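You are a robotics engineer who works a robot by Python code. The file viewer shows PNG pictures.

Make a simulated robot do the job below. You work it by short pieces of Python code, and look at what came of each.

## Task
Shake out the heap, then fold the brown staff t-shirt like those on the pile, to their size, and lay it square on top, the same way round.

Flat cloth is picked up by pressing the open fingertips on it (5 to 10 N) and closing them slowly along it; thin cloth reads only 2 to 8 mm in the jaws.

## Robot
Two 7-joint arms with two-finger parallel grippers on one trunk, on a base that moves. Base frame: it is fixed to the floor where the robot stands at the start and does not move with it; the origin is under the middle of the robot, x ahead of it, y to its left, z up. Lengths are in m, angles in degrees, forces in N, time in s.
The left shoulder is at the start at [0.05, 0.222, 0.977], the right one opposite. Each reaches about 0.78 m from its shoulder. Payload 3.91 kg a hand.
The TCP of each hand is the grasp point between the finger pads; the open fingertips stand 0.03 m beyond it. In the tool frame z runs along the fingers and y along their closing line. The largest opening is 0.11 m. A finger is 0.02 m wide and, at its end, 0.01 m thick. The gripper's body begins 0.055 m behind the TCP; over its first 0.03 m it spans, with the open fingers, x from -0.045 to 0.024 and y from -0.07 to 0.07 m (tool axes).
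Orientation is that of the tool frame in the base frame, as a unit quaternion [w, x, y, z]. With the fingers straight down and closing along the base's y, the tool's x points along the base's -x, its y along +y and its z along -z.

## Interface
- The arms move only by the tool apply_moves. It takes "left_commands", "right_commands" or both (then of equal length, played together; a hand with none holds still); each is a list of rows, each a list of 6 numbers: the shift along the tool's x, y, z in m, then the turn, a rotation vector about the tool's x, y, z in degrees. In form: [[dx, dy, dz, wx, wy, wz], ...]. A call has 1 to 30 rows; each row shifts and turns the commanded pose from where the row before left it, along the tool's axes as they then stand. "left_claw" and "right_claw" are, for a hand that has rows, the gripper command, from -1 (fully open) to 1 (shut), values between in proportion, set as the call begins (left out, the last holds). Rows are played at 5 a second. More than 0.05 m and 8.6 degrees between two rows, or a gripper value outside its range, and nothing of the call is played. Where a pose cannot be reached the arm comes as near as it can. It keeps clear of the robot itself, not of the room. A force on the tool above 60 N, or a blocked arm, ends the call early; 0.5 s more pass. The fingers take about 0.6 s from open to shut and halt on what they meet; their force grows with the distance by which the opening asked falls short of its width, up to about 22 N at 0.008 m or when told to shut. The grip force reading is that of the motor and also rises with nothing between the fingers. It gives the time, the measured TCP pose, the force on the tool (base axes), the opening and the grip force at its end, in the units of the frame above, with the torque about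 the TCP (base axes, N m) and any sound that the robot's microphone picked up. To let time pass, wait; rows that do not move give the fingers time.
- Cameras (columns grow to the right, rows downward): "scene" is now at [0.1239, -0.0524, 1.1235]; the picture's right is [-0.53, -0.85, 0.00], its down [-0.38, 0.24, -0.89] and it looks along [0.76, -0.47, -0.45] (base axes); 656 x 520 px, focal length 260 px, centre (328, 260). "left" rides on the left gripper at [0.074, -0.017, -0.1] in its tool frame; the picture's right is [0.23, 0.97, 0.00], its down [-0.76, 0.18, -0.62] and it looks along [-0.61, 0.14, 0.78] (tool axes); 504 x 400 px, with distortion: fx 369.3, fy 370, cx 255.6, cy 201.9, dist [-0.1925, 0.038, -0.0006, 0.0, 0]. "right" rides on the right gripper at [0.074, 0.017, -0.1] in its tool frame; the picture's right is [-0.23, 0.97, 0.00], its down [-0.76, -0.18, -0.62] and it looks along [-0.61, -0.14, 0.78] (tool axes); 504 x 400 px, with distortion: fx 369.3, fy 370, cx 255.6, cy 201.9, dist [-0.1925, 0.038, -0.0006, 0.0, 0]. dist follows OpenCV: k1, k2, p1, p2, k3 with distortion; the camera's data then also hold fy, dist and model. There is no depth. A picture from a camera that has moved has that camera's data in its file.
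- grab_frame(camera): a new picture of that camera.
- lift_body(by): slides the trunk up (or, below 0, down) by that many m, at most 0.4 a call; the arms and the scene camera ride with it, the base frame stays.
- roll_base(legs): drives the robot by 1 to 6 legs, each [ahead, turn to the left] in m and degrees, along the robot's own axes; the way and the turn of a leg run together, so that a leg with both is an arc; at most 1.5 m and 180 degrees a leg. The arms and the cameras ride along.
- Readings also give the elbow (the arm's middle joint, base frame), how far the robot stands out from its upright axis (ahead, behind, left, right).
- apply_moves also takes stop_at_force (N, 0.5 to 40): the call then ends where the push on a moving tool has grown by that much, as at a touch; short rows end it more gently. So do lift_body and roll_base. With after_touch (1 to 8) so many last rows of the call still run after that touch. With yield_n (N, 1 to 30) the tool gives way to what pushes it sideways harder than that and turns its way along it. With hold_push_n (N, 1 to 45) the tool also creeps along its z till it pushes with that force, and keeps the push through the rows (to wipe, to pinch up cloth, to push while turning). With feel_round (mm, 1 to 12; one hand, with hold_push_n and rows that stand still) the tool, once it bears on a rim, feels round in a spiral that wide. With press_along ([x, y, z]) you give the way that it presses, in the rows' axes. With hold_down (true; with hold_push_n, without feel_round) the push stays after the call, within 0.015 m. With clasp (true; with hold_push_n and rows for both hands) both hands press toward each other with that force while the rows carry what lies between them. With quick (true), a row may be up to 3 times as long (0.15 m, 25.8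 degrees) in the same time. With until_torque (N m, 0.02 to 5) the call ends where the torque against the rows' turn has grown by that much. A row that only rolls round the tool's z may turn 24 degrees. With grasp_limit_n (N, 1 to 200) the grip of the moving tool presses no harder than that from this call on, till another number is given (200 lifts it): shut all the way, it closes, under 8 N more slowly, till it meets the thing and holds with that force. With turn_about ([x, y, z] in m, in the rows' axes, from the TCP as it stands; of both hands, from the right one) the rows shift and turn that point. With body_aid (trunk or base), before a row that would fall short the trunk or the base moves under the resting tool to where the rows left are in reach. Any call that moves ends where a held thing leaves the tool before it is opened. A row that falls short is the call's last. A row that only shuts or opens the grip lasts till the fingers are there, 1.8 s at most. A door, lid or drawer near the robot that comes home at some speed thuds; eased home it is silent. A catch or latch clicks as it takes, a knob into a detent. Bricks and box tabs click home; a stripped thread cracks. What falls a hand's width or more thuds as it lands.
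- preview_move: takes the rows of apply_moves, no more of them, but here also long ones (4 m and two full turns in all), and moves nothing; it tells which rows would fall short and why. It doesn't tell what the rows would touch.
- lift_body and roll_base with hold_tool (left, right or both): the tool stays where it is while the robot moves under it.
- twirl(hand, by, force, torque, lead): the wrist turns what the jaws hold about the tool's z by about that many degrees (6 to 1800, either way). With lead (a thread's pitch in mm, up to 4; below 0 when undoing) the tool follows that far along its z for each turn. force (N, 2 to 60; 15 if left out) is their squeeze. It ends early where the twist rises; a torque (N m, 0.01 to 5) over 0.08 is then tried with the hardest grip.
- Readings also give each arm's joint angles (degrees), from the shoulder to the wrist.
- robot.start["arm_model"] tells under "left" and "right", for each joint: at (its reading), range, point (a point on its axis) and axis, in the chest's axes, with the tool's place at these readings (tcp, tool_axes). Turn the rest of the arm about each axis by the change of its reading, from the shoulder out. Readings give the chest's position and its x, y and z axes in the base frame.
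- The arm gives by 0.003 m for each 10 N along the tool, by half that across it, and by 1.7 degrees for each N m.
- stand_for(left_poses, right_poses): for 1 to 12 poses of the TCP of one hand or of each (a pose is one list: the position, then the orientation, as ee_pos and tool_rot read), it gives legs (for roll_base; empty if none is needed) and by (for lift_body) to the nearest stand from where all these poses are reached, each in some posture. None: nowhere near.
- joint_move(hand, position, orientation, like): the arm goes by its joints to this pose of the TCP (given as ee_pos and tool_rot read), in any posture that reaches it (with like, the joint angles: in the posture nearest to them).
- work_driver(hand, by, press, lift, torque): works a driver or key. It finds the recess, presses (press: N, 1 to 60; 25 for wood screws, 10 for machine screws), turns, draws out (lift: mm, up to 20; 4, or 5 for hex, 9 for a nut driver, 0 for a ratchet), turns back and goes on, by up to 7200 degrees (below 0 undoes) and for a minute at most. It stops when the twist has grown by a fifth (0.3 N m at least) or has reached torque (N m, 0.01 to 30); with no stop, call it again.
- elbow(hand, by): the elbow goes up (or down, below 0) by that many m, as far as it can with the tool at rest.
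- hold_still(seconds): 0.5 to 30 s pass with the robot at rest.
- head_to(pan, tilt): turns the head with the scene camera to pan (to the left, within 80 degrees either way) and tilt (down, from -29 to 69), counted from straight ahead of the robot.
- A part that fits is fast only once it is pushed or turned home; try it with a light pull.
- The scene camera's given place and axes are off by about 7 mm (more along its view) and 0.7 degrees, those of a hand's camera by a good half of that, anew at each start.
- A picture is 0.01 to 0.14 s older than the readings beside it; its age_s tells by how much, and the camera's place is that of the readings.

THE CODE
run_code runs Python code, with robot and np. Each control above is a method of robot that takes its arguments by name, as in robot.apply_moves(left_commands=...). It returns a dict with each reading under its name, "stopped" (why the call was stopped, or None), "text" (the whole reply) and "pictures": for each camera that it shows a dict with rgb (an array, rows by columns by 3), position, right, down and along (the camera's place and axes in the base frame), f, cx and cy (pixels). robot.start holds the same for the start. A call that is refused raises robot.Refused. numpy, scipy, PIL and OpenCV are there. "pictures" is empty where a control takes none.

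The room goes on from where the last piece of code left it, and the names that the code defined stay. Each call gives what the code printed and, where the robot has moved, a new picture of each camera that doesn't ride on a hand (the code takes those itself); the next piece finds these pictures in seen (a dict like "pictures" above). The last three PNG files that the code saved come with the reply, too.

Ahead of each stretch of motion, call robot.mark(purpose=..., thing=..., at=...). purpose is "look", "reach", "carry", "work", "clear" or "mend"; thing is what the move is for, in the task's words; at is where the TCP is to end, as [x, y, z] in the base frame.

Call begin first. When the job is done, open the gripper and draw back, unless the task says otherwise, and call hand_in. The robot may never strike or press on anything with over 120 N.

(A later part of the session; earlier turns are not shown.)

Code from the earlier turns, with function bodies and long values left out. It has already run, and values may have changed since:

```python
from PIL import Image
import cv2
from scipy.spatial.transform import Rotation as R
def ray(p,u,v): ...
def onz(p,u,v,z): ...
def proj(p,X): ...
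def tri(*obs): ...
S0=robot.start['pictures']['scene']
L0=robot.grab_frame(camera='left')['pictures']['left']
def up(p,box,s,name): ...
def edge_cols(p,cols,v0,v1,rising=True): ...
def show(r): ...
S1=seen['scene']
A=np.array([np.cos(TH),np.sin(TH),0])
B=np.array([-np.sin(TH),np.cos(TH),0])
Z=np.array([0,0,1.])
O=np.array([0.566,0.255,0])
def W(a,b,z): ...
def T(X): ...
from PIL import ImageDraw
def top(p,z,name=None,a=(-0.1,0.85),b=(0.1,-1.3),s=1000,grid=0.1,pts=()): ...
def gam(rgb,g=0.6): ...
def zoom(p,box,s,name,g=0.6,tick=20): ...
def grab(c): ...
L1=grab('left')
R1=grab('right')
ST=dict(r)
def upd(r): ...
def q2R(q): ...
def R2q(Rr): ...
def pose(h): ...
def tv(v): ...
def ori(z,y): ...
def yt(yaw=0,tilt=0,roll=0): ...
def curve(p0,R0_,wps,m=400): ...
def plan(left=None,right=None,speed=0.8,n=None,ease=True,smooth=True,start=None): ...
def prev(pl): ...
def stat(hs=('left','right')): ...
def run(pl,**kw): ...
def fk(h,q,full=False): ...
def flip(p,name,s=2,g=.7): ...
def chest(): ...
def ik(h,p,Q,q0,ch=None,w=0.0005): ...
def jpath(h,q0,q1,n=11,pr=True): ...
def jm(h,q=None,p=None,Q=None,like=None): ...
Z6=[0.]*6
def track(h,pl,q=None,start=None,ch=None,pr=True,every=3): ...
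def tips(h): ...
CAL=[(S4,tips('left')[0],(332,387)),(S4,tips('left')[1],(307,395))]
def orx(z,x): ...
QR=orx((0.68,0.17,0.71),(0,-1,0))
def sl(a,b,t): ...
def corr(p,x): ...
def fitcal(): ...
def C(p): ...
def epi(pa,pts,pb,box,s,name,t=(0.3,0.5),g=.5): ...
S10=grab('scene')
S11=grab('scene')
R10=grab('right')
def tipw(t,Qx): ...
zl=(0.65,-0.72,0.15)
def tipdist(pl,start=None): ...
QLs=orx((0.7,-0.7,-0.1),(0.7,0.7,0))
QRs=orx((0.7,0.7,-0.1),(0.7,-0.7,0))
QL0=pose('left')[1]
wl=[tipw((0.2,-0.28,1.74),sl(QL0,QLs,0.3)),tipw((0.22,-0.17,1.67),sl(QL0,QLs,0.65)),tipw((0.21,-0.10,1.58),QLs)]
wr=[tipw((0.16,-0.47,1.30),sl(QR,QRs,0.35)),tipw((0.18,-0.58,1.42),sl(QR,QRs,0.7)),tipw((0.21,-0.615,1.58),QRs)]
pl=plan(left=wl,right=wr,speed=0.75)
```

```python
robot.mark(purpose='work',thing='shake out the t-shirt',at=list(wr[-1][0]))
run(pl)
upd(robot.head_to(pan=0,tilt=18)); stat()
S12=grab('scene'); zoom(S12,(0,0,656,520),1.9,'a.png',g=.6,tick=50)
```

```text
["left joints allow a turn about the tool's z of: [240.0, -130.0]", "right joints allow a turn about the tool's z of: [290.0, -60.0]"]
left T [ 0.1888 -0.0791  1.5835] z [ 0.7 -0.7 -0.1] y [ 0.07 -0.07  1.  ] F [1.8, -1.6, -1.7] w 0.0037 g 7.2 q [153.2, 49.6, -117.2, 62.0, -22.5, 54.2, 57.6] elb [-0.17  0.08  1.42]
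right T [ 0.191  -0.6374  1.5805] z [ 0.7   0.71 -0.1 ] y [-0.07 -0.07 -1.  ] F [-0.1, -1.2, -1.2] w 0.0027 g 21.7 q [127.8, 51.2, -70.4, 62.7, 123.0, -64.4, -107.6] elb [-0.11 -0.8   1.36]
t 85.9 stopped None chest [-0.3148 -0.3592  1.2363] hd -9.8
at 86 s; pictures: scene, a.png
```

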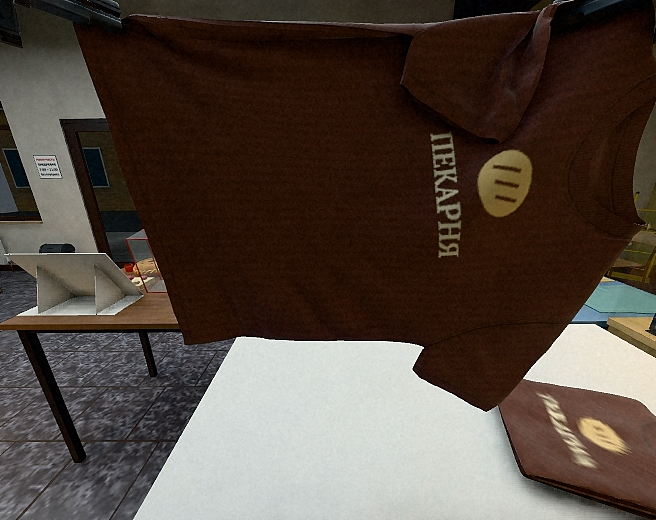

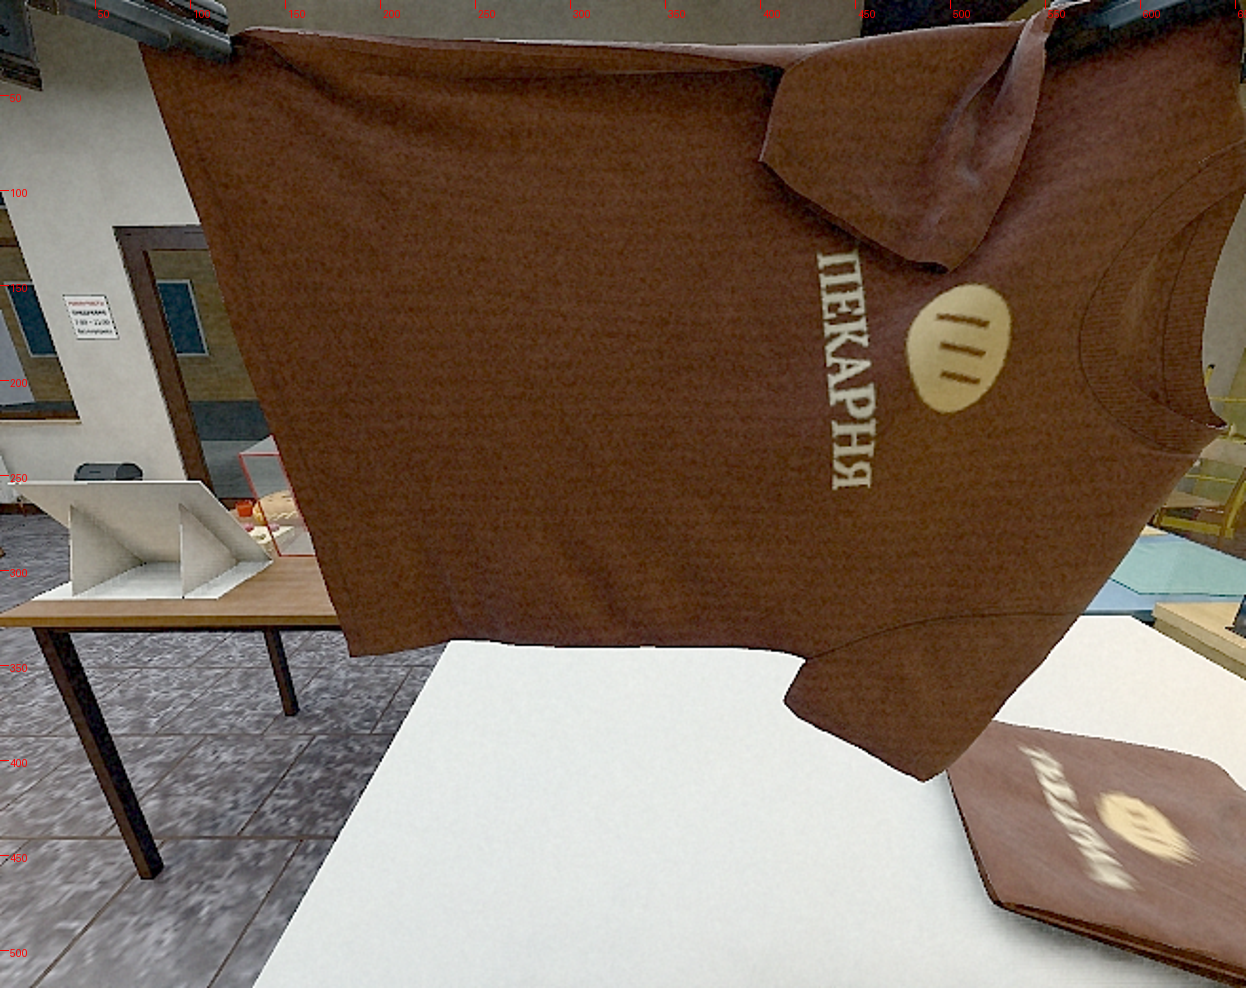

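```python
def front(p,a,name,b=(0.05,-0.85),z=(0.85,1.68),s=1300,grid=0.1,g=.6):
    zz=np.arange(z[1],z[0],-1/s); bb=np.arange(b[0],b[1],-1/s); Bg,Zg=np.meshgrid(bb,zz)
    X=O+a*A+Bg[...,None]*B+Zg[...,None]*Z
    uv=proj(p,X.reshape(-1,3)).reshape(*Bg.shape,2).astype(np.float32)
    im=Image.fromarray(cv2.remap(gam(p['rgb'],g),uv[...,0],uv[...,1],cv2.INTER_CUBIC)); d=ImageDraw.Draw(im,'RGBA')
    for gq in np.arange(np.ceil(z[0]/grid)*grid,z[1],grid):
        y=(z[1]-gq)*s; d.line([(0,y),(im.width,y)],fill=(0,160,255,110)); d.text((2,y),'%.2f'%gq,fill=(255,255,0,255))
    for gq in np.arange(np.ceil(b[1]/grid)*grid,b[0],grid):
        x=(b[0]-gq)*s; d.line([(x,0),(x,im.height)],fill=(0,160,255,110)); d.text((x+2,2),'%.2f'%gq,fill=(255,255,0,255))
    im.save(name)
front(C(S12),0.22,'a.png')
L7=grab('left'); zoom(L7,(0,0,504,400),1.6,'b.png',g=.6,tick=50)
R11=grab('right'); zoom(R11,(0,0,504,400),1.6,'c.png',g=.6,tick=50)
```

```text
at 86 s; pictures: a.png, b.png, c.png
```

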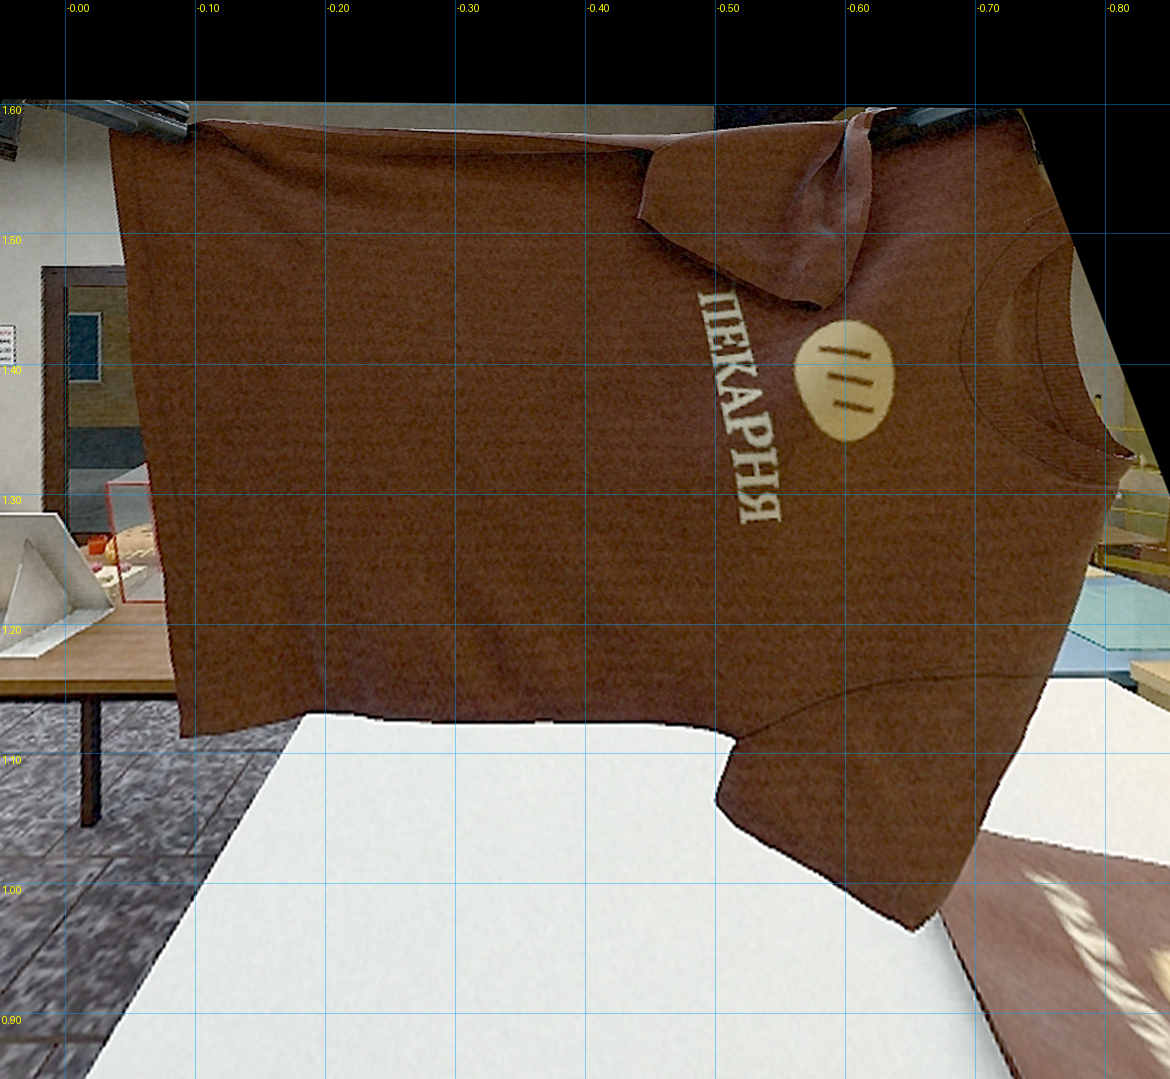

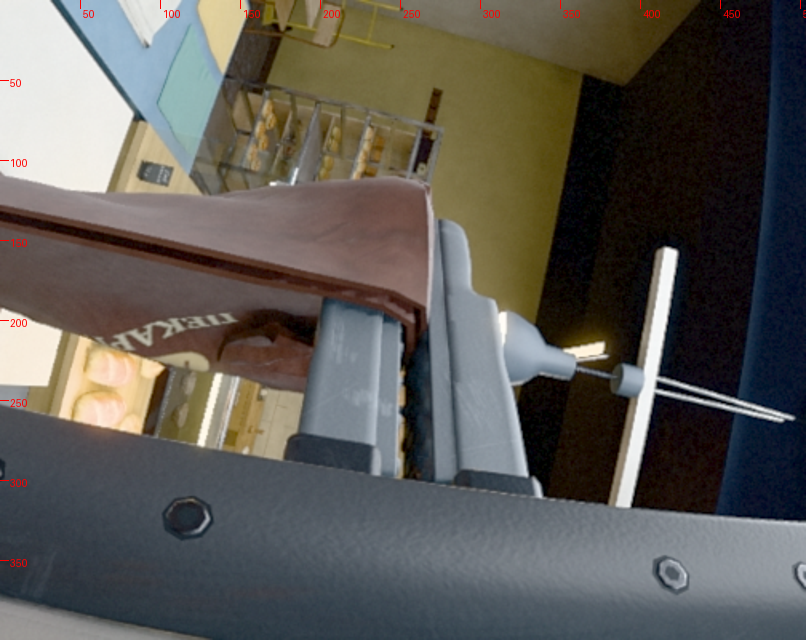

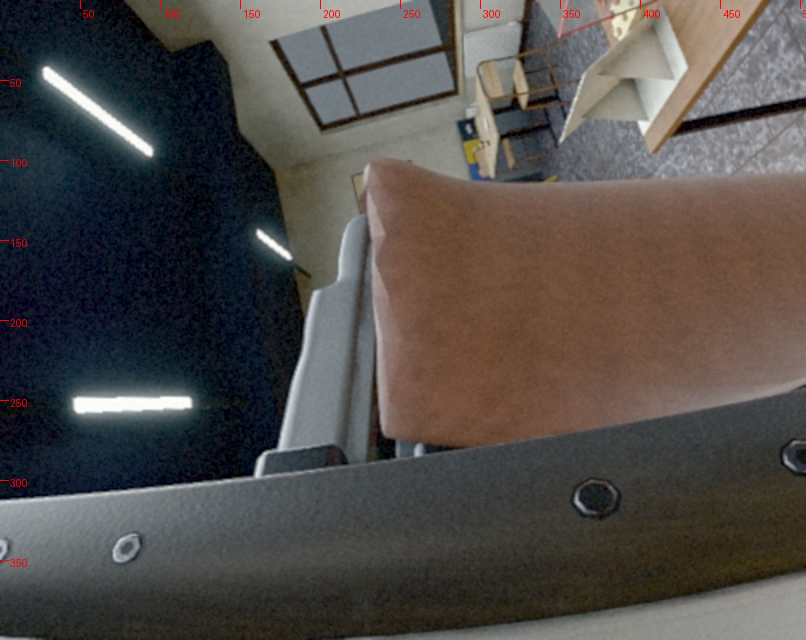

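```python
upd(robot.head_to(pan=0,tilt=66))
S13=grab('scene'); zoom(S13,(0,0,656,520),1.9,'a.png',g=.55,tick=50)
print(T(S13['position']),ST['stands out'])
```

```text
[-0.2121 -0.359   1.3252] [0.53, 0.29, 0.51, 0.51]
at 88 s; pictures: scene, a.png
```

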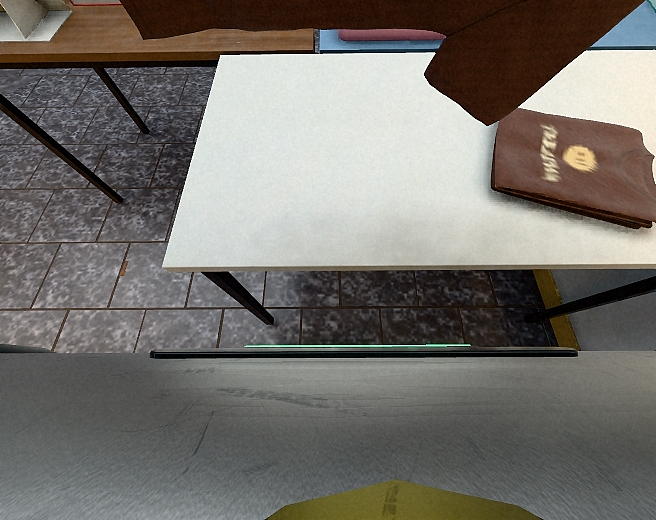

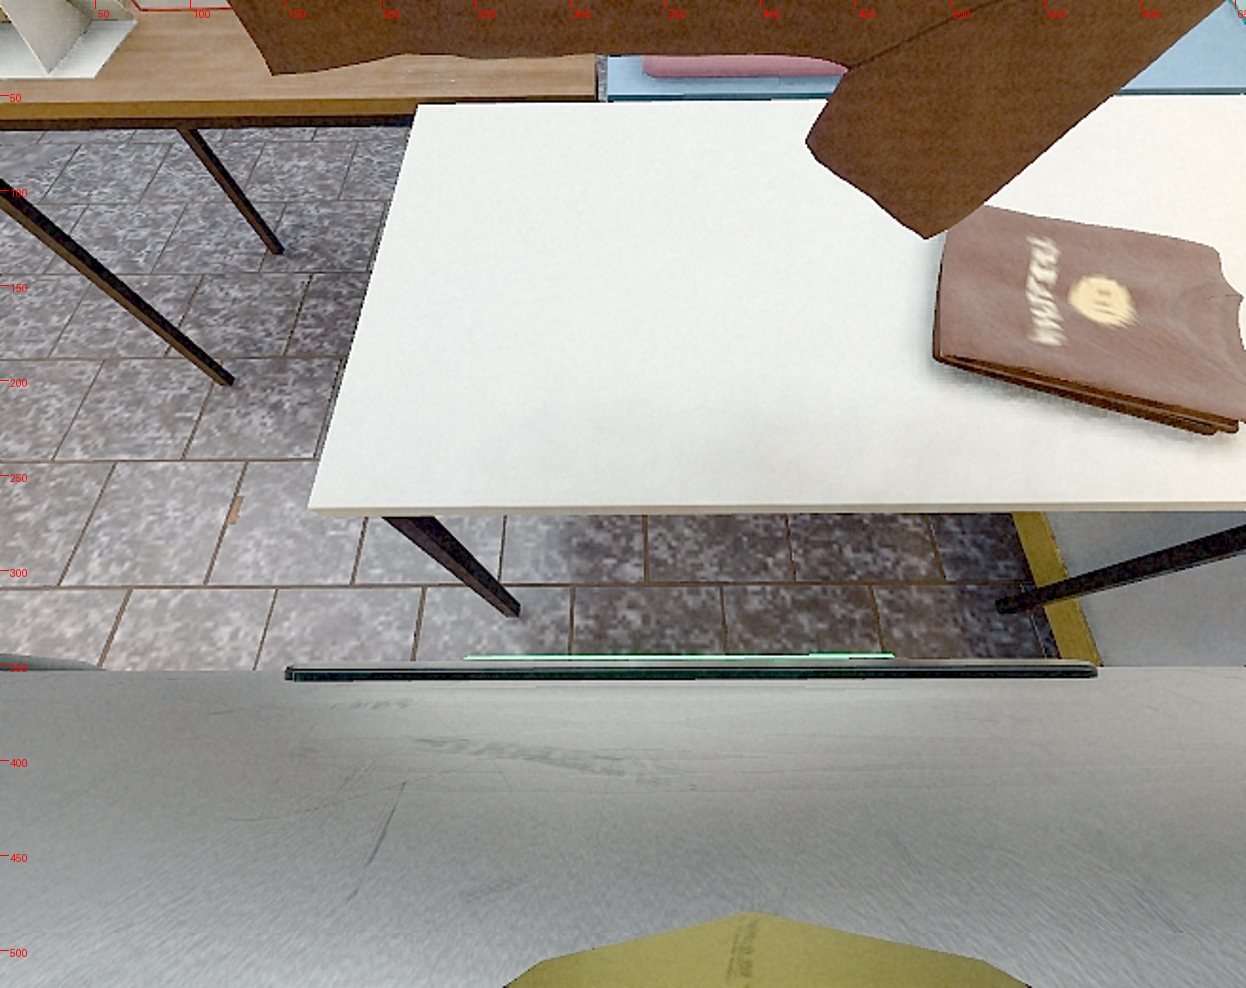

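```python
c13=C(S13)
zoom(S13,(150,250,310,340),7,'a.png',tick=10)
print([T(onz(c13,u,v,0)) for u,v in[(267,323),(273,324),(273,318)]])
for z in (0.82,0.825,0.83):
    print(z,[T(onz(c13,u,v,z))[:2] for u,v in[(163,267),(600,264),(219,55),(640,49.5)]])
print(T(tri((C(S1),181.5,217.5),(C(S0),117.5,222))[0]),T(tri((c13,163,267),(L0,386,143))[0]),T(tri((c13,219,55),(L1,503-193.5,399-134))[0]))
for nm,(p0,p1) in dict(nl=((371,238),(435,293)),fl=((356.5,209),(421.5,229.5)),fr=((443,206),(526,234)),nr=((489,232),(579,302)),col1=((459,214),(545,250)),col2=((487,229),(576,287)),logo=((419,218.5),(493.5,260))).items():
    X,e=tri((C(S0),*p0),(C(S1),*p1)); print(nm,T(X))
top(R1,0.87,'b.png',a=(0,0.5),b=(-0.65,-1.2),s=1800,grid=0.05)
top(c13,0.87,'c.png',a=(0,0.5),b=(-0.65,-1.2),s=1800,grid=0.05)
```

```text
[array([ 0.0294, -0.0315,  0.    ]), array([ 0.0245, -0.0623,  0.    ]), array([ 0.0546, -0.0596,  0.    ])]
0.82 [array([-0.0017,  0.0025]), array([ 0.0058, -0.9157]), array([0.7508, 0.0149]), array([ 0.7652, -1.3599])]
0.825 [array([-0.0037, -0.001 ]), array([ 0.0037, -0.9101]), array([0.7413, 0.0113]), array([ 0.7556, -1.3499])]
0.83 [array([-0.0058, -0.0045]), array([ 0.0016, -0.9045]), array([0.7318, 0.0077]), array([ 0.746, -1.34 ])]
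[ 0.7272 -0.0015  0.8342] [0.0213 0.039  0.767 ] [0.7424 0.0066 0.8244]
nl [ 0.174  -0.7103  0.8693]
fl [ 0.4207 -0.7954  0.8744]
fr [ 0.3283 -1.0958  0.8767]
nr [ 0.0742 -1.0153  0.8774]
col1 [ 0.262  -1.1078  0.8645]
col2 [ 0.1246 -1.074   0.8607]
logo [ 0.2447 -0.9216  0.8758]
at 88 s; pictures: a.png, b.png, c.png
```

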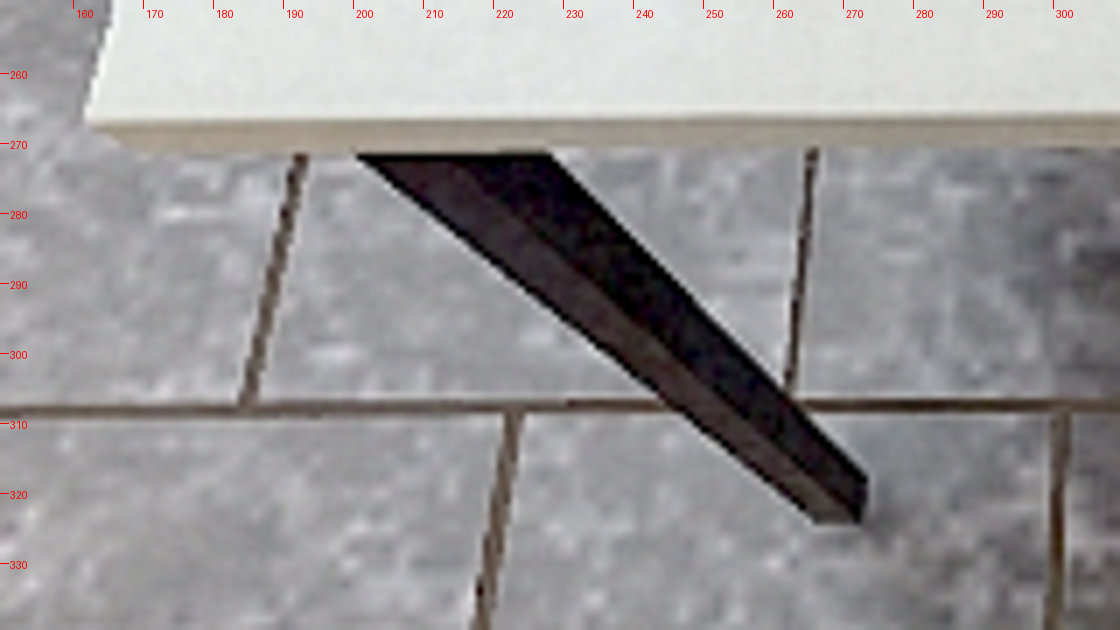

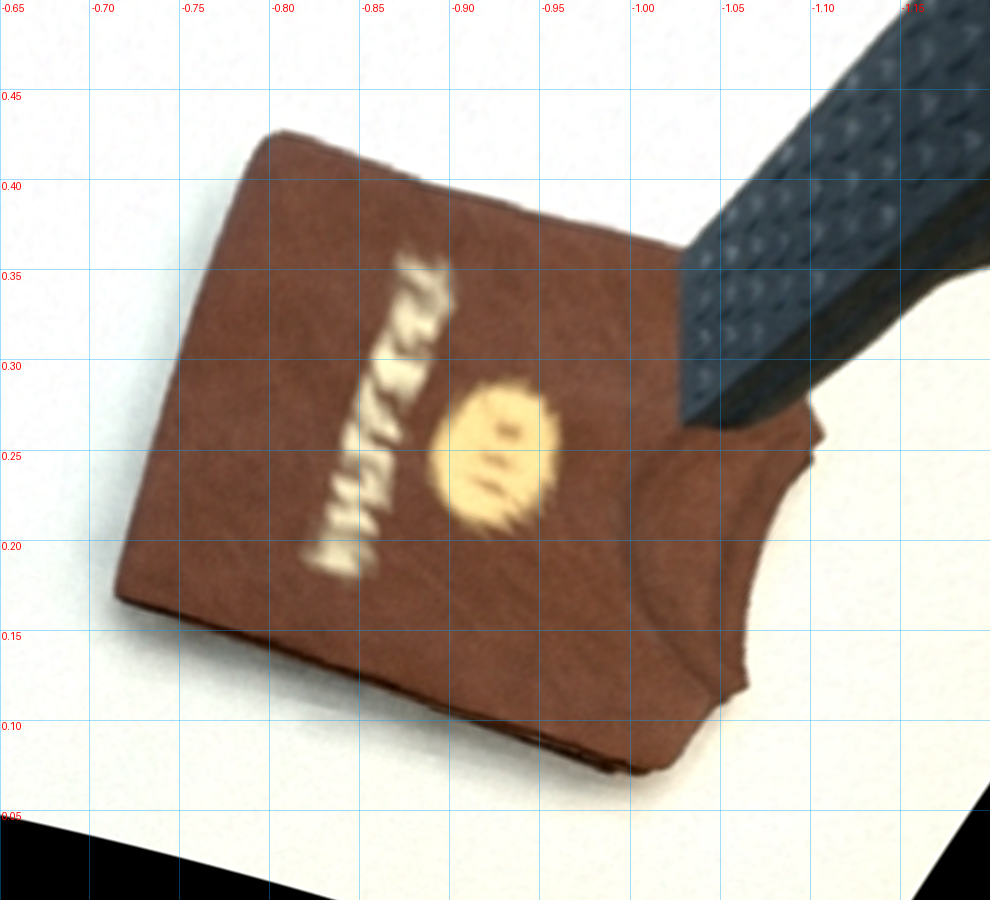

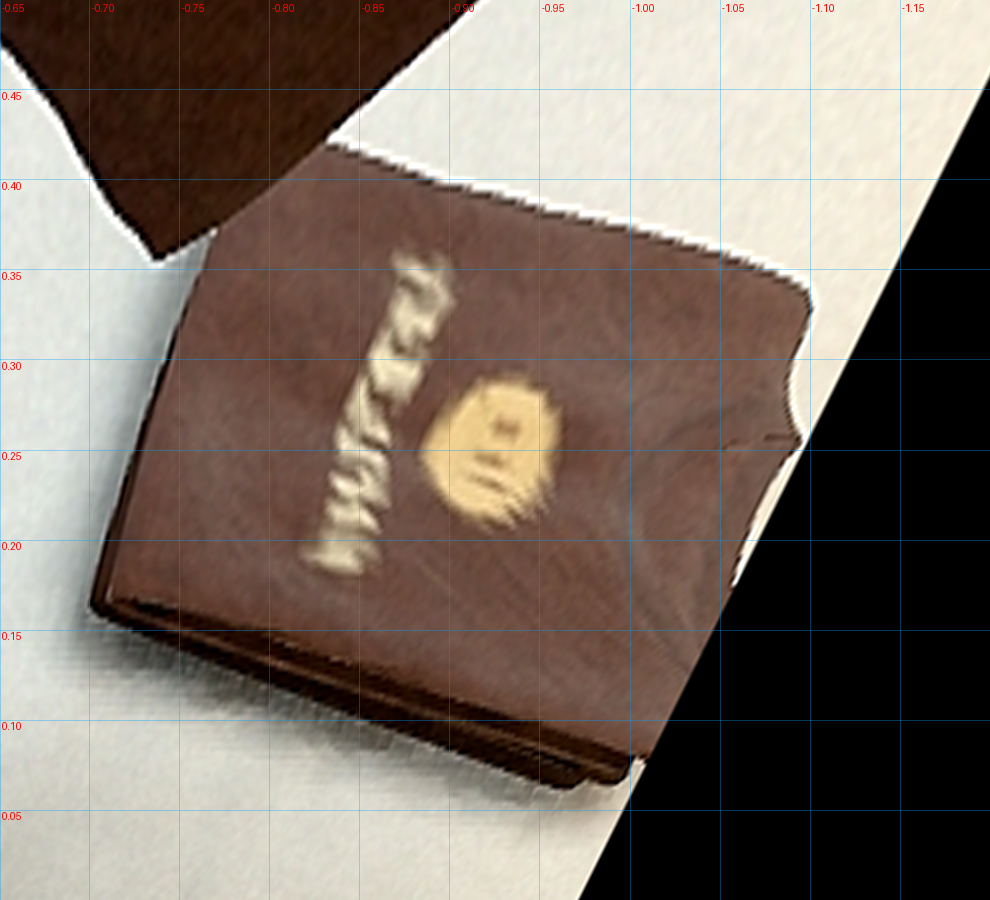

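```python
c12=C(S12)
for nm,(p0,p1) in dict(H2=((184.5,345),(143,39)),tip=((486,411),(487,126)),cuff=((413,369),(424,75)),ua=((423,346),(444,36))).items():
    X,e=tri((c12,*p0),(c13,*p1)); print(nm,T(X),np.round(e,4))
def ona(p,u,v,a):
    o,d=ray(p,u,v); t=(a-T(o)[0])/(d@A); return T(o+t*d)
for a_ in(0.14,0.17,0.2): print(a_,'N2',ona(c12,644,224,a_),'P2',ona(c12,568,323,a_))
print(proj(R11,W(0.2,-0.1,1.12)))
```

```text
H2 [ 0.1933 -0.1063  1.133 ] [0.0009 0.0009]
tip [ 0.1742 -0.6155  1.0154] [0.0014 0.0014]
cuff [ 0.1932 -0.4897  1.0861] [0.0015 0.0015]
ua [ 0.1868 -0.4982  1.1371] [0.0022 0.0022]
0.14 N2 [ 0.14   -0.725   1.3439] P2 [ 0.14   -0.673   1.2088]
0.17 N2 [ 0.17   -0.761   1.3384] P2 [ 0.17   -0.704   1.1904]
0.2 N2 [ 0.2    -0.797   1.3329] P2 [ 0.2    -0.7349  1.1719]
[[516.6988 167.261 ]]
at 88 s; pictures: none, as the robot has not moved
```

```python
upd(robot.head_to(pan=0,tilt=25))
seq=[(0.06,0.08),(0,0),(-0.08,-0.12),(0,0),(0.08,0.12),(0,0),(-0.08,-0.12),(0,0),(0.02,0.04),(0,0)]
pl={}
for h in('left','right'):
    Qc=pose(h)[1]; pl[h+'_commands']=[list(map(float,np.r_[Qc.inv().apply(tv((da,0,dz))),0,0,0])) for da,dz in seq]
prev(pl)
robot.mark(purpose='work',thing='shake out the t-shirt',at=list(pose('right')[0]))
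run(pl,quick=True); stat()
S14=grab('scene'); zoom(S14,(0,0,656,520),1.6,'a.png',g=.6,tick=50)
```

```text
10 rows: left hand would fall short: row 1, 2, 5, 6 (row 1: the arm is stretched; short by 0.031 m and 0.0 degrees; another posture of the arm reaches the last pose; with body_aid the robot looks for a place from which the rows are in reach)
right hand would fall short: row 1, 2, 5, 6 (row 1: the arm is stretched; short by 0.031 m and 0.0 degrees; another posture of the arm reaches the last pose; with body_aid the robot looks for a place from which the rows are in reach)
['left hand out of reach, approached as far as the arm can: row 1 (row 1: the arm is stretched; short by 0.031 m and 0.0 degrees)', 'right hand out of reach, approached as far as the arm can: row 1 (row 1: the arm is stretched; short by 0.031 m and 0.0 degrees)', "left joints allow a turn about the tool's z of: [220.0, -120.0]", "right joints allow a turn about the tool's z of: [300.0, -40.0]"]
left T [ 0.2302 -0.0797  1.6384] z [ 0.71 -0.7  -0.1 ] y [ 0.07 -0.07  1.  ] F [1.4, -0.6, -3.2] w 0.0037 g 7.0 q [140.8, 22.4, -111.3, 7.7, -16.5, 78.4, 49.0] elb [-0.08 -0.04  1.45]
right T [ 0.2331 -0.6371  1.6363] z [ 0.7   0.71 -0.1 ] y [-0.07 -0.07 -1.  ] F [-1.5, -0.2, -1.7] w 0.0027 g 22.3 q [137.9, 22.1, -70.6, 6.7, 123.6, -80.3, -129.2] elb [-0.08 -0.68  1.45]
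t 91.0 stopped None chest [-0.3148 -0.3592  1.2358] hd -9.8
at 91 s; pictures: scene, a.png
```

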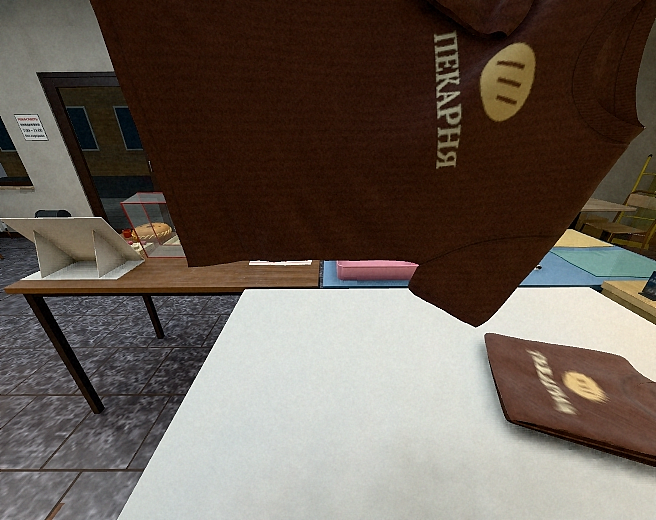

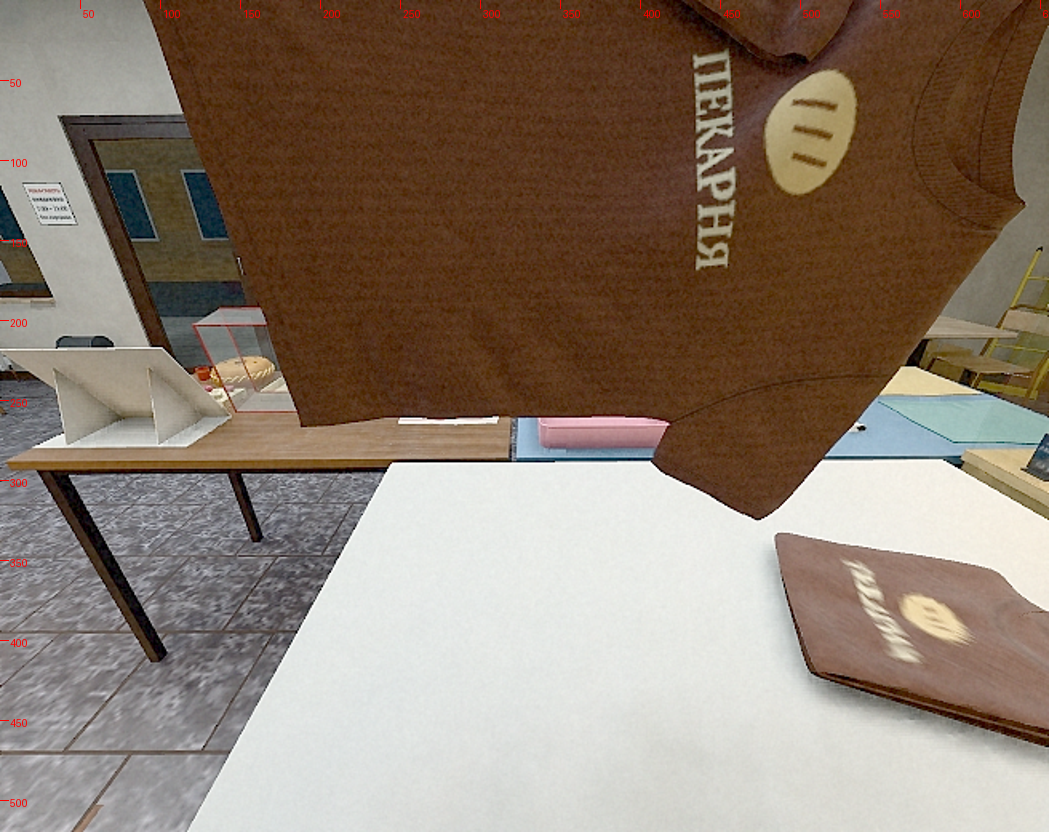

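```python
def okp(pl):
    N=len(next(iter(pl.values())))
    import io,contextlib
    b=io.StringIO()
    with contextlib.redirect_stdout(b): prev(pl)
    print(b.getvalue().strip()); return 'every row is in reach' in b.getvalue() and 'short' not in b.getvalue()
seq=[(-0.07,-0.13),(0,0),(0.05,0.11),(0,0),(-0.06,-0.13),(0,0),(0.05,0.11),(0,0),(-0.02,-0.11),(0,0)]
pl={}
for h in('left','right'):
    Qc=pose(h)[1]; pl[h+'_commands']=[list(map(float,np.r_[Qc.inv().apply(tv((da,0,dz))),0,0,0])) for da,dz in seq]
if okp(pl): run(pl,quick=True)
stat()
S14=grab('scene'); zoom(S14,(0,0,656,520),1.6,'a.png',g=.6,tick=50)
```

```text
10 rows: every row is in reach
["left joints allow a turn about the tool's z of: [240.0, -130.0]", "right joints allow a turn about the tool's z of: [290.0, -70.0]"]
left T [ 0.1801 -0.0799  1.4885] z [ 0.7 -0.7 -0.1] y [ 0.07 -0.07  1.  ] F [1.3, -0.5, -1.9] w 0.0037 g 7.3 q [144.2, 66.2, -108.1, 86.4, -36.8, 44.0, 62.9] elb [-0.18  0.13  1.34]
right T [ 0.183  -0.6384  1.4863] z [ 0.7   0.71 -0.1 ] y [-0.07 -0.07 -1.  ] F [-0.8, -1.4, 0.2] w 0.0027 g 22.2 q [113.3, 65.8, -66.5, 86.2, 122.8, -53.2, -106.1] elb [-0.14 -0.85  1.3 ]
t 100.1 stopped None chest [-0.3149 -0.3593  1.237 ] hd -9.8
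at 100 s; pictures: scene, a.png
```

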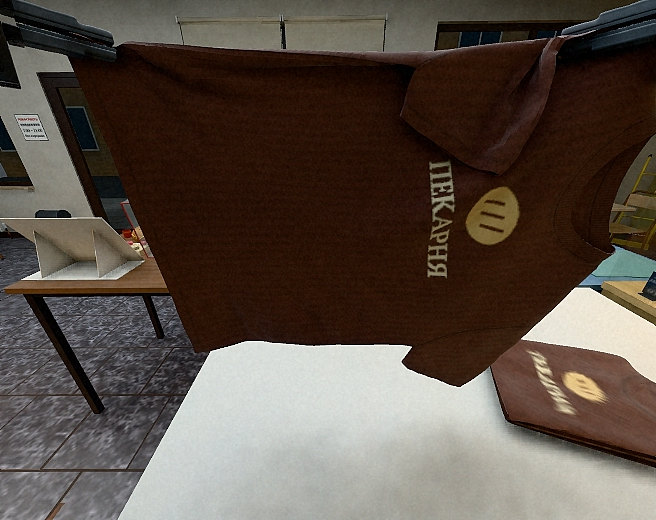

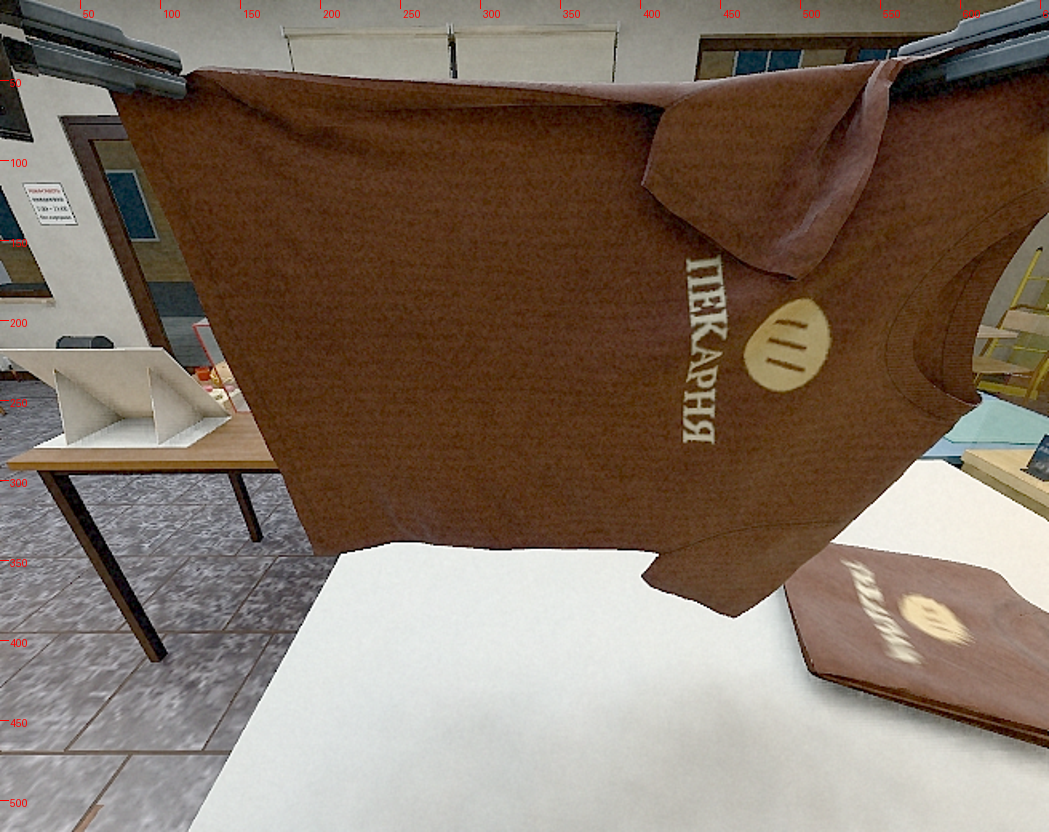

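```python
robot.mark(purpose='carry',thing='t-shirt, to lay it face down on the table',at=list(W(0.08,-0.57,0.95)))
r=upd(robot.roll_base(legs=[[0.10,0]])); print(r['text'][-300:]); stat()
def mir(z,x): return orx((z[0],-z[1],z[2]),(x[0],-x[1],x[2]))
bl,br=-0.045,-0.56
def both(a,z,zz,xx,dl=0,dr=0):
    "zz, xx are given for the left hand; mirrored for the right"
    return tipw((a,bl+dl,z),orx(zz,xx)),tipw((a,br+dr,z),mir(zz,xx))
w1=both(0.57,1.43,(0.97,-0.05,0.22),(0,0.7,-0.7))
w2=both(0.33,1.17,(0.85,-0.4,-0.3),(0,0.5,-0.86))
w3=both(0.08,0.93,(0.35,-0.6,-0.7),(-0.4,0.6,-0.7))
w4=both(0.16,0.85,(0.1,-0.5,-0.85),(-0.7,0.6,-0.4))
pl=plan(left=[w1[0],w2[0],w3[0],w4[0]],right=[w1[1],w2[1],w3[1],w4[1]],smooth=False); prev(pl); track('left',pl); track('right',pl)
```

```text
0.379, -0.57, 1.299]
trunk travel left (down, up): [-0.479, 0.003]
robot x, y, heading: [0.291, -0.0612, -9.5]
stands out: [0.52, 0.29, 0.55, 0.55]
chest position: [0.2898, -0.0608, 1.237]
chest axes: [[0.9856, -0.1693, 0.0003], [0.1693, 0.9856, 0.0], [-0.0003, 0.0, 1.0]]
head pan, tilt: [0.0, 25.1]
left T [ 0.2772 -0.0786  1.4888] z [ 0.71 -0.7  -0.1 ] y [ 0.07 -0.07  1.  ] F [1.2, -1.1, -2.5] w 0.0037 g 7.3 q [144.2, 66.2, -108.1, 86.4, -36.7, 44.0, 62.8] elb [-0.08  0.13  1.34]
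right T [ 0.2812 -0.6372  1.4865] z [ 0.7   0.71 -0.1 ] y [-0.07 -0.07 -1.  ] F [-0.5, -1.8, 0.3] w 0.0027 g 22.2 q [113.3, 65.8, -66.5, 86.2, 122.8, -53.2, -106.1] elb [-0.04 -0.84  1.3 ]
t 102.2 stopped None chest [-0.2172 -0.359   1.237 ] hd -9.5
32 rows: every row is in reach
0 [ 143.   66. -108.   86.  -36.   41.   63.] 0.0 0.0 [-0.08  0.13  1.35]
3 [ 135.   60. -112.   83.  -35.   20.   70.] 0.0 0.0 [-0.05  0.11  1.35]
6 [ 126.   49. -116.   72.  -29.   -1.   78.] 0.0 0.0 [0.   0.08 1.35]
9 [ 116.   31. -118.   47.  -17.  -11.   85.] 0.0 0.0 [0.07 0.01 1.35]
12 [ 129.   48. -132.   81.   -7.  -14.   83.] 0.0 0.0 [0.   0.08 1.36]
15 [ 140.   62. -145.  101.   -1.   -9.   77.] 0.0 0.0 [-0.06  0.12  1.34]
18 [ 141.   82. -145.  113.   87.  -12.  -19.] 0.0 0.0 [-0.13  0.16  1.27]
21 [ 139.  101. -143.  121.  100.  -32.  -43.] 0.0 0.0 [-0.19  0.16  1.19]
24 [ 130.  114. -141.  123.  104.  -47.  -55.] 0.0 0.0 [-0.25  0.14  1.15]
27 [ 119.  109. -145.  119.  108.  -46.  -60.] 0.0 0.0 [-0.24  0.15  1.18]
30 [ 101.   73. -143.  100.  130.  -34.  -54.] 0.0 0.0 [-0.07  0.15  1.24]
31 [  99.   70. -142.   97.  133.  -35.  -53.] 0.0 0.0 [-0.06  0.14  1.24]
0 [ 112.   66.  -67.   87.  121.  -50. -104.] 0.0 0.0 [-0.04 -0.84  1.3 ]
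3 [110.  60. -76.  87. 102. -27. -78.] 0.0 0.0 [-0.01 -0.83  1.3 ]
6 [ 96.  45. -66.  78.  47. -24. -26.] 0.0 0.0 [ 0.06 -0.77  1.27]
9 [ 88.  20. -49.  54.   8. -28.  -1.] 0.0 0.0 [ 0.12 -0.67  1.24]
12 [ 76.  38. -49.  87.  22. -43.   2.] 0.0 0.0 [ 0.08 -0.75  1.19]
15 [ 65.  53. -47. 109.  35. -46.   8.] 0.0 0.0 [ 0.02 -0.81  1.17]
18 [ 53.  69. -48. 124.  45. -39.  13.] 0.0 0.0 [-0.06 -0.85  1.17]
21 [ 44.  84. -53. 134.  54. -29.  11.] 0.0 0.0 [-0.12 -0.87  1.21]
24 [ 35.  92. -62. 138.  63. -20.  -0.] 0.0 0.0 [-0.15 -0.88  1.24]
27 [ 28.  89. -68. 133.  77. -22. -17.] 0.0 0.0 [-0.15 -0.88  1.22]
30 [ 37.  69. -67. 112.  85. -46. -13.] 0.0 0.0 [-0.08 -0.85  1.14]
31 [ 38.  66. -67. 109.  86. -49. -13.] 0.0 0.0 [-0.07 -0.84  1.13]
at 102 s; pictures: scene
```

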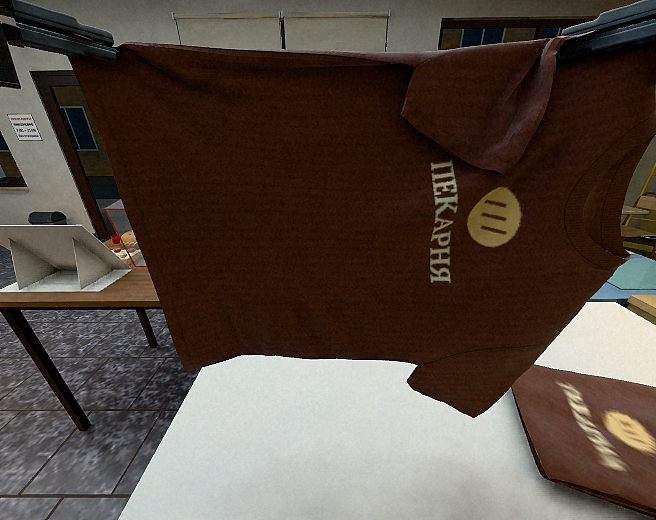

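```python
w1=both(0.575,1.445,(0.97,-0.05,0.22),(0,0.7,-0.7))
pl=plan(left=[w1[0]],right=[w1[1]],speed=0.7)
if okp(pl): run(pl)
upd(robot.head_to(pan=0,tilt=38))
stat()
S15=grab('scene'); zoom(S15,(130,0,530,330),2.8,'a.png',g=.6,tick=20)
```

```text
13 rows: every row is in reach
["left joints allow a turn about the tool's z of: [310.0, -340.0]", "right joints allow a turn about the tool's z of: [280.0, -270.0]"]
left T [ 0.5463 -0.0435  1.4384] z [ 0.97 -0.05  0.22] y [-0.12  0.7   0.7 ] F [1.9, -1.5, 0.1] w 0.0038 g 7.4 q [117.3, 28.2, -120.7, 41.6, -17.2, -7.6, 88.2] elb [ 0.08 -0.01  1.35]
right T [ 0.5468 -0.5612  1.438 ] z [0.97 0.05 0.22] y [ 0.12  0.7  -0.7 ] F [-1.3, -2.4, 1.6] w 0.0027 g 21.9 q [94.0, 19.3, -56.7, 48.3, 9.9, -25.4, 4.6] elb [ 0.12 -0.66  1.27]
t 110.5 stopped None chest [-0.2165 -0.3589  1.2371] hd -9.5
at 111 s; pictures: scene, a.png
```

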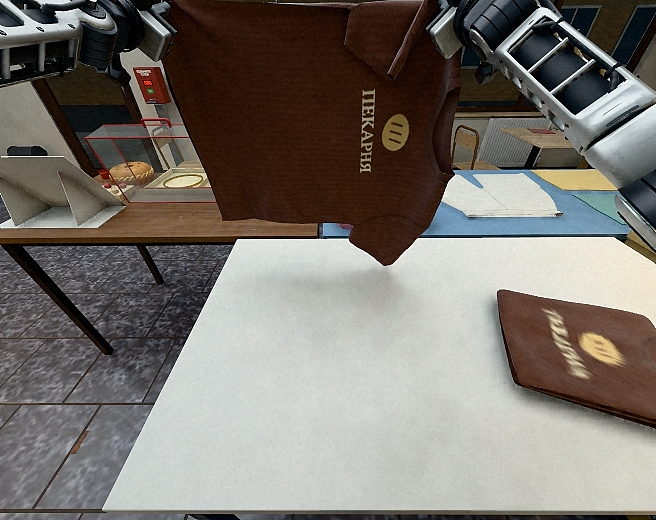

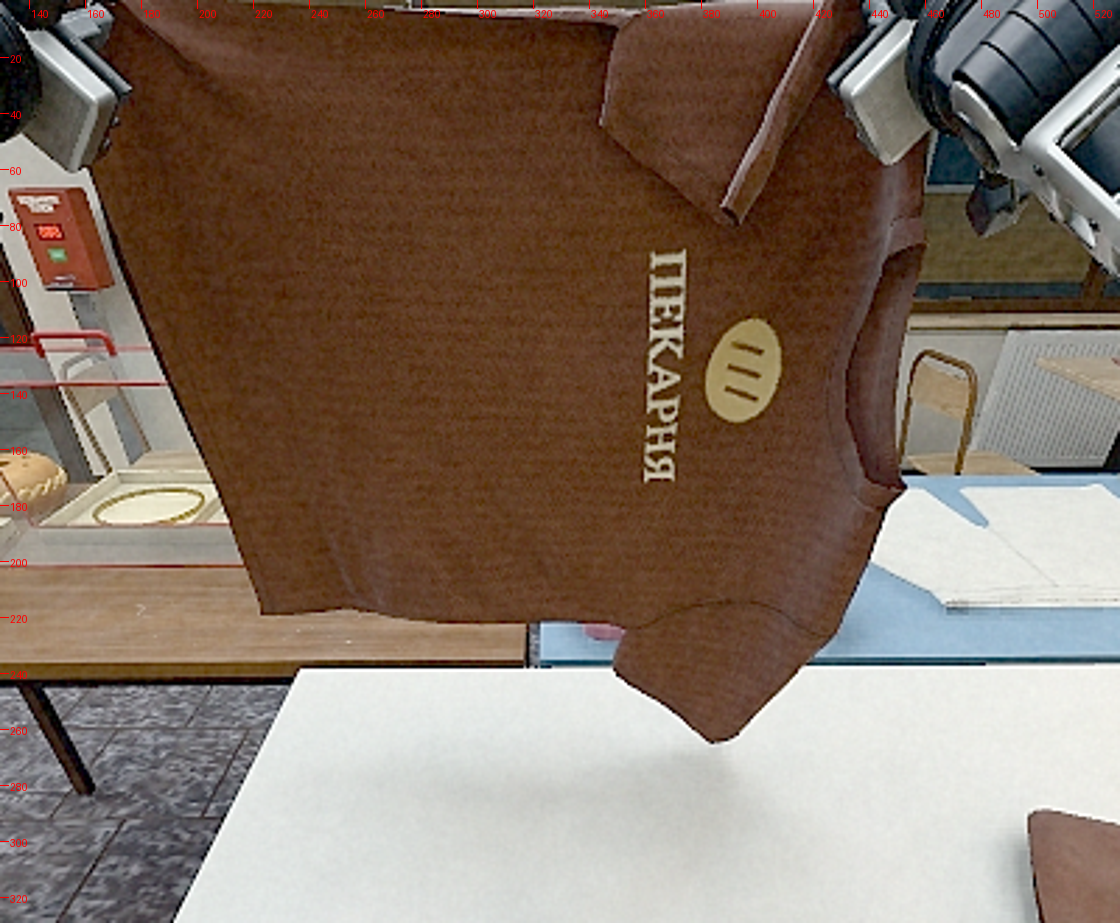

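```python
def zx(z,phi):
    "left hand: camera on the under side of z, rolled by phi toward 'away/outward'"
    z=np.array(z,float); z/=np.linalg.norm(z); d=np.array([0,0,-1.])+z*z[2]; d/=np.linalg.norm(d); o=np.cross(z,d)
    return tuple(z),tuple(d*np.cos(np.radians(phi))+o*np.sin(np.radians(phi)))
print(zx((1,0,0),45))
ws=[both(0.545,1.40,*zx((0.87,-0.48,0.1),45)),both(0.44,1.29,*zx((0.66,-0.74,-0.1),40)),both(0.26,1.11,*zx((0.45,-0.82,-0.35),30)),both(0.075,0.935,*zx((0.35,-0.72,-0.6),15))]
pl=plan(left=[w[0] for w in ws],right=[w[1] for w in ws],speed=0.62)
ok=okp(pl); track('left',pl,every=4); track('right',pl,every=4); print(tipdist(pl))
```

```text
((np.float64(1.0), np.float64(0.0), np.float64(0.0)), (np.float64(0.0), np.float64(0.7071067811865475), np.float64(-0.7071067811865476)))
28 rows: every row is in reach
0 [ 115.   29. -115.   40.  -21.   -4.   87.] 0.0 0.0 [ 0.08 -0.01  1.34]
4 [105.  34. -88.  34. -20.  26.  68.] 0.0 0.0 [0.08 0.02 1.31]
8 [101.  48. -88.  48. -17.  44.  68.] 0.0 0.0 [0.04 0.07 1.28]
12 [ 96.  65. -91.  70. -17.  49.  68.] 0.0 0.0 [-0.03  0.13  1.25]
16 [ 92.  79. -96.  88. -19.  51.  66.] 0.0 0.0 [-0.1   0.15  1.24]
20 [  86.   91. -101.  102.  -23.   49.   65.] 0.0 0.0 [-0.16  0.16  1.23]
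24 [  78.  101. -109.  113.  -29.   42.   63.] 0.0 0.0 [-0.21  0.16  1.24]
27 [  74.  104. -114.  116.  -31.   38.   60.] 0.0 0.0 [-0.23  0.16  1.24]
0 [ 95.  21. -58.  49.  15. -24.   2.] 0.0 0.0 [ 0.12 -0.67  1.27]
4 [ 95.  31. -65.  52.  90. -18. -59.] 0.0 0.0 [ 0.1  -0.72  1.27]
8 [ 82.  42. -52.  67. 111. -36. -78.] 0.0 0.0 [ 0.07 -0.77  1.22]
12 [ 67.  58. -49.  88. 121. -41. -79.] 0.0 0.0 [ 0.   -0.82  1.18]
16 [ 53.  72. -49. 105. 130. -38. -84.] 0.0 0.0 [-0.07 -0.86  1.18]
20 [ 39.  85. -53. 119. 138. -30. -93.] 0.0 0.0 [-0.13 -0.88  1.21]
24 [  29.   94.  -64.  130.  142.  -18. -103.] 0.0 0.0 [-0.16 -0.88  1.24]
27 [  24.   95.  -72.  133.  142.  -11. -108.] 0.0 0.0 [-0.16 -0.88  1.25]
[0.515 0.515 0.515 0.515 0.515 0.515 0.515 0.516 0.516 0.515 0.515 0.516 0.517 0.517 0.517 0.516 0.516 0.515 0.515 0.516 0.516 0.516 0.516 0.516
 0.516 0.516 0.515 0.515]
at 112 s; pictures: scene
```

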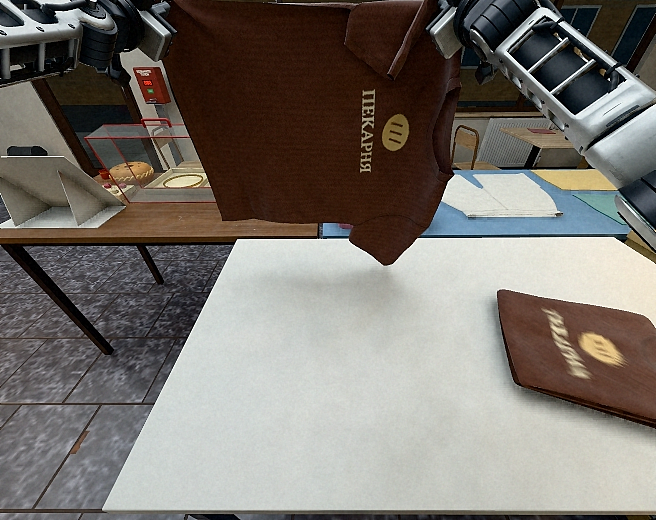

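```python
robot.mark(purpose='carry',thing='t-shirt, to lay it face down on the table',at=list(ws[-1][1][0]))
pl=plan(left=[w[0] for w in ws[:2]],right=[w[1] for w in ws[:2]],speed=0.7)
if okp(pl): run(pl)
stat()
S16=grab('scene'); zoom(S16,(100,0,560,380),2.5,'a.png',g=.6,tick=20)
```

```text
11 rows: every row is in reach
["left joints allow a turn about the tool's z of: [260.0, -130.0]", "right joints allow a turn about the tool's z of: [280.0, -90.0]"]
left T [ 0.4212 -0.0232  1.2922] z [ 0.66 -0.74 -0.1 ] y [0.61 0.46 0.64] F [1.3, -1.0, -2.0] w 0.0037 g 7.0 q [95.0, 56.2, -82.2, 57.2, -21.6, 50.4, 69.9] elb [0.01 0.1  1.25]
right T [ 0.4198 -0.5817  1.2941] z [ 0.66  0.74 -0.1 ] y [-0.62  0.46 -0.64] F [-1.0, -2.9, 0.3] w 0.0027 g 22.2 q [81.3, 51.5, -60.3, 75.9, 126.5, -37.3, -84.2] elb [ 0.03 -0.8   1.22]
t 115.3 stopped None chest [-0.2165 -0.3589  1.2361] hd -9.5
at 116 s; pictures: scene, a.png
```

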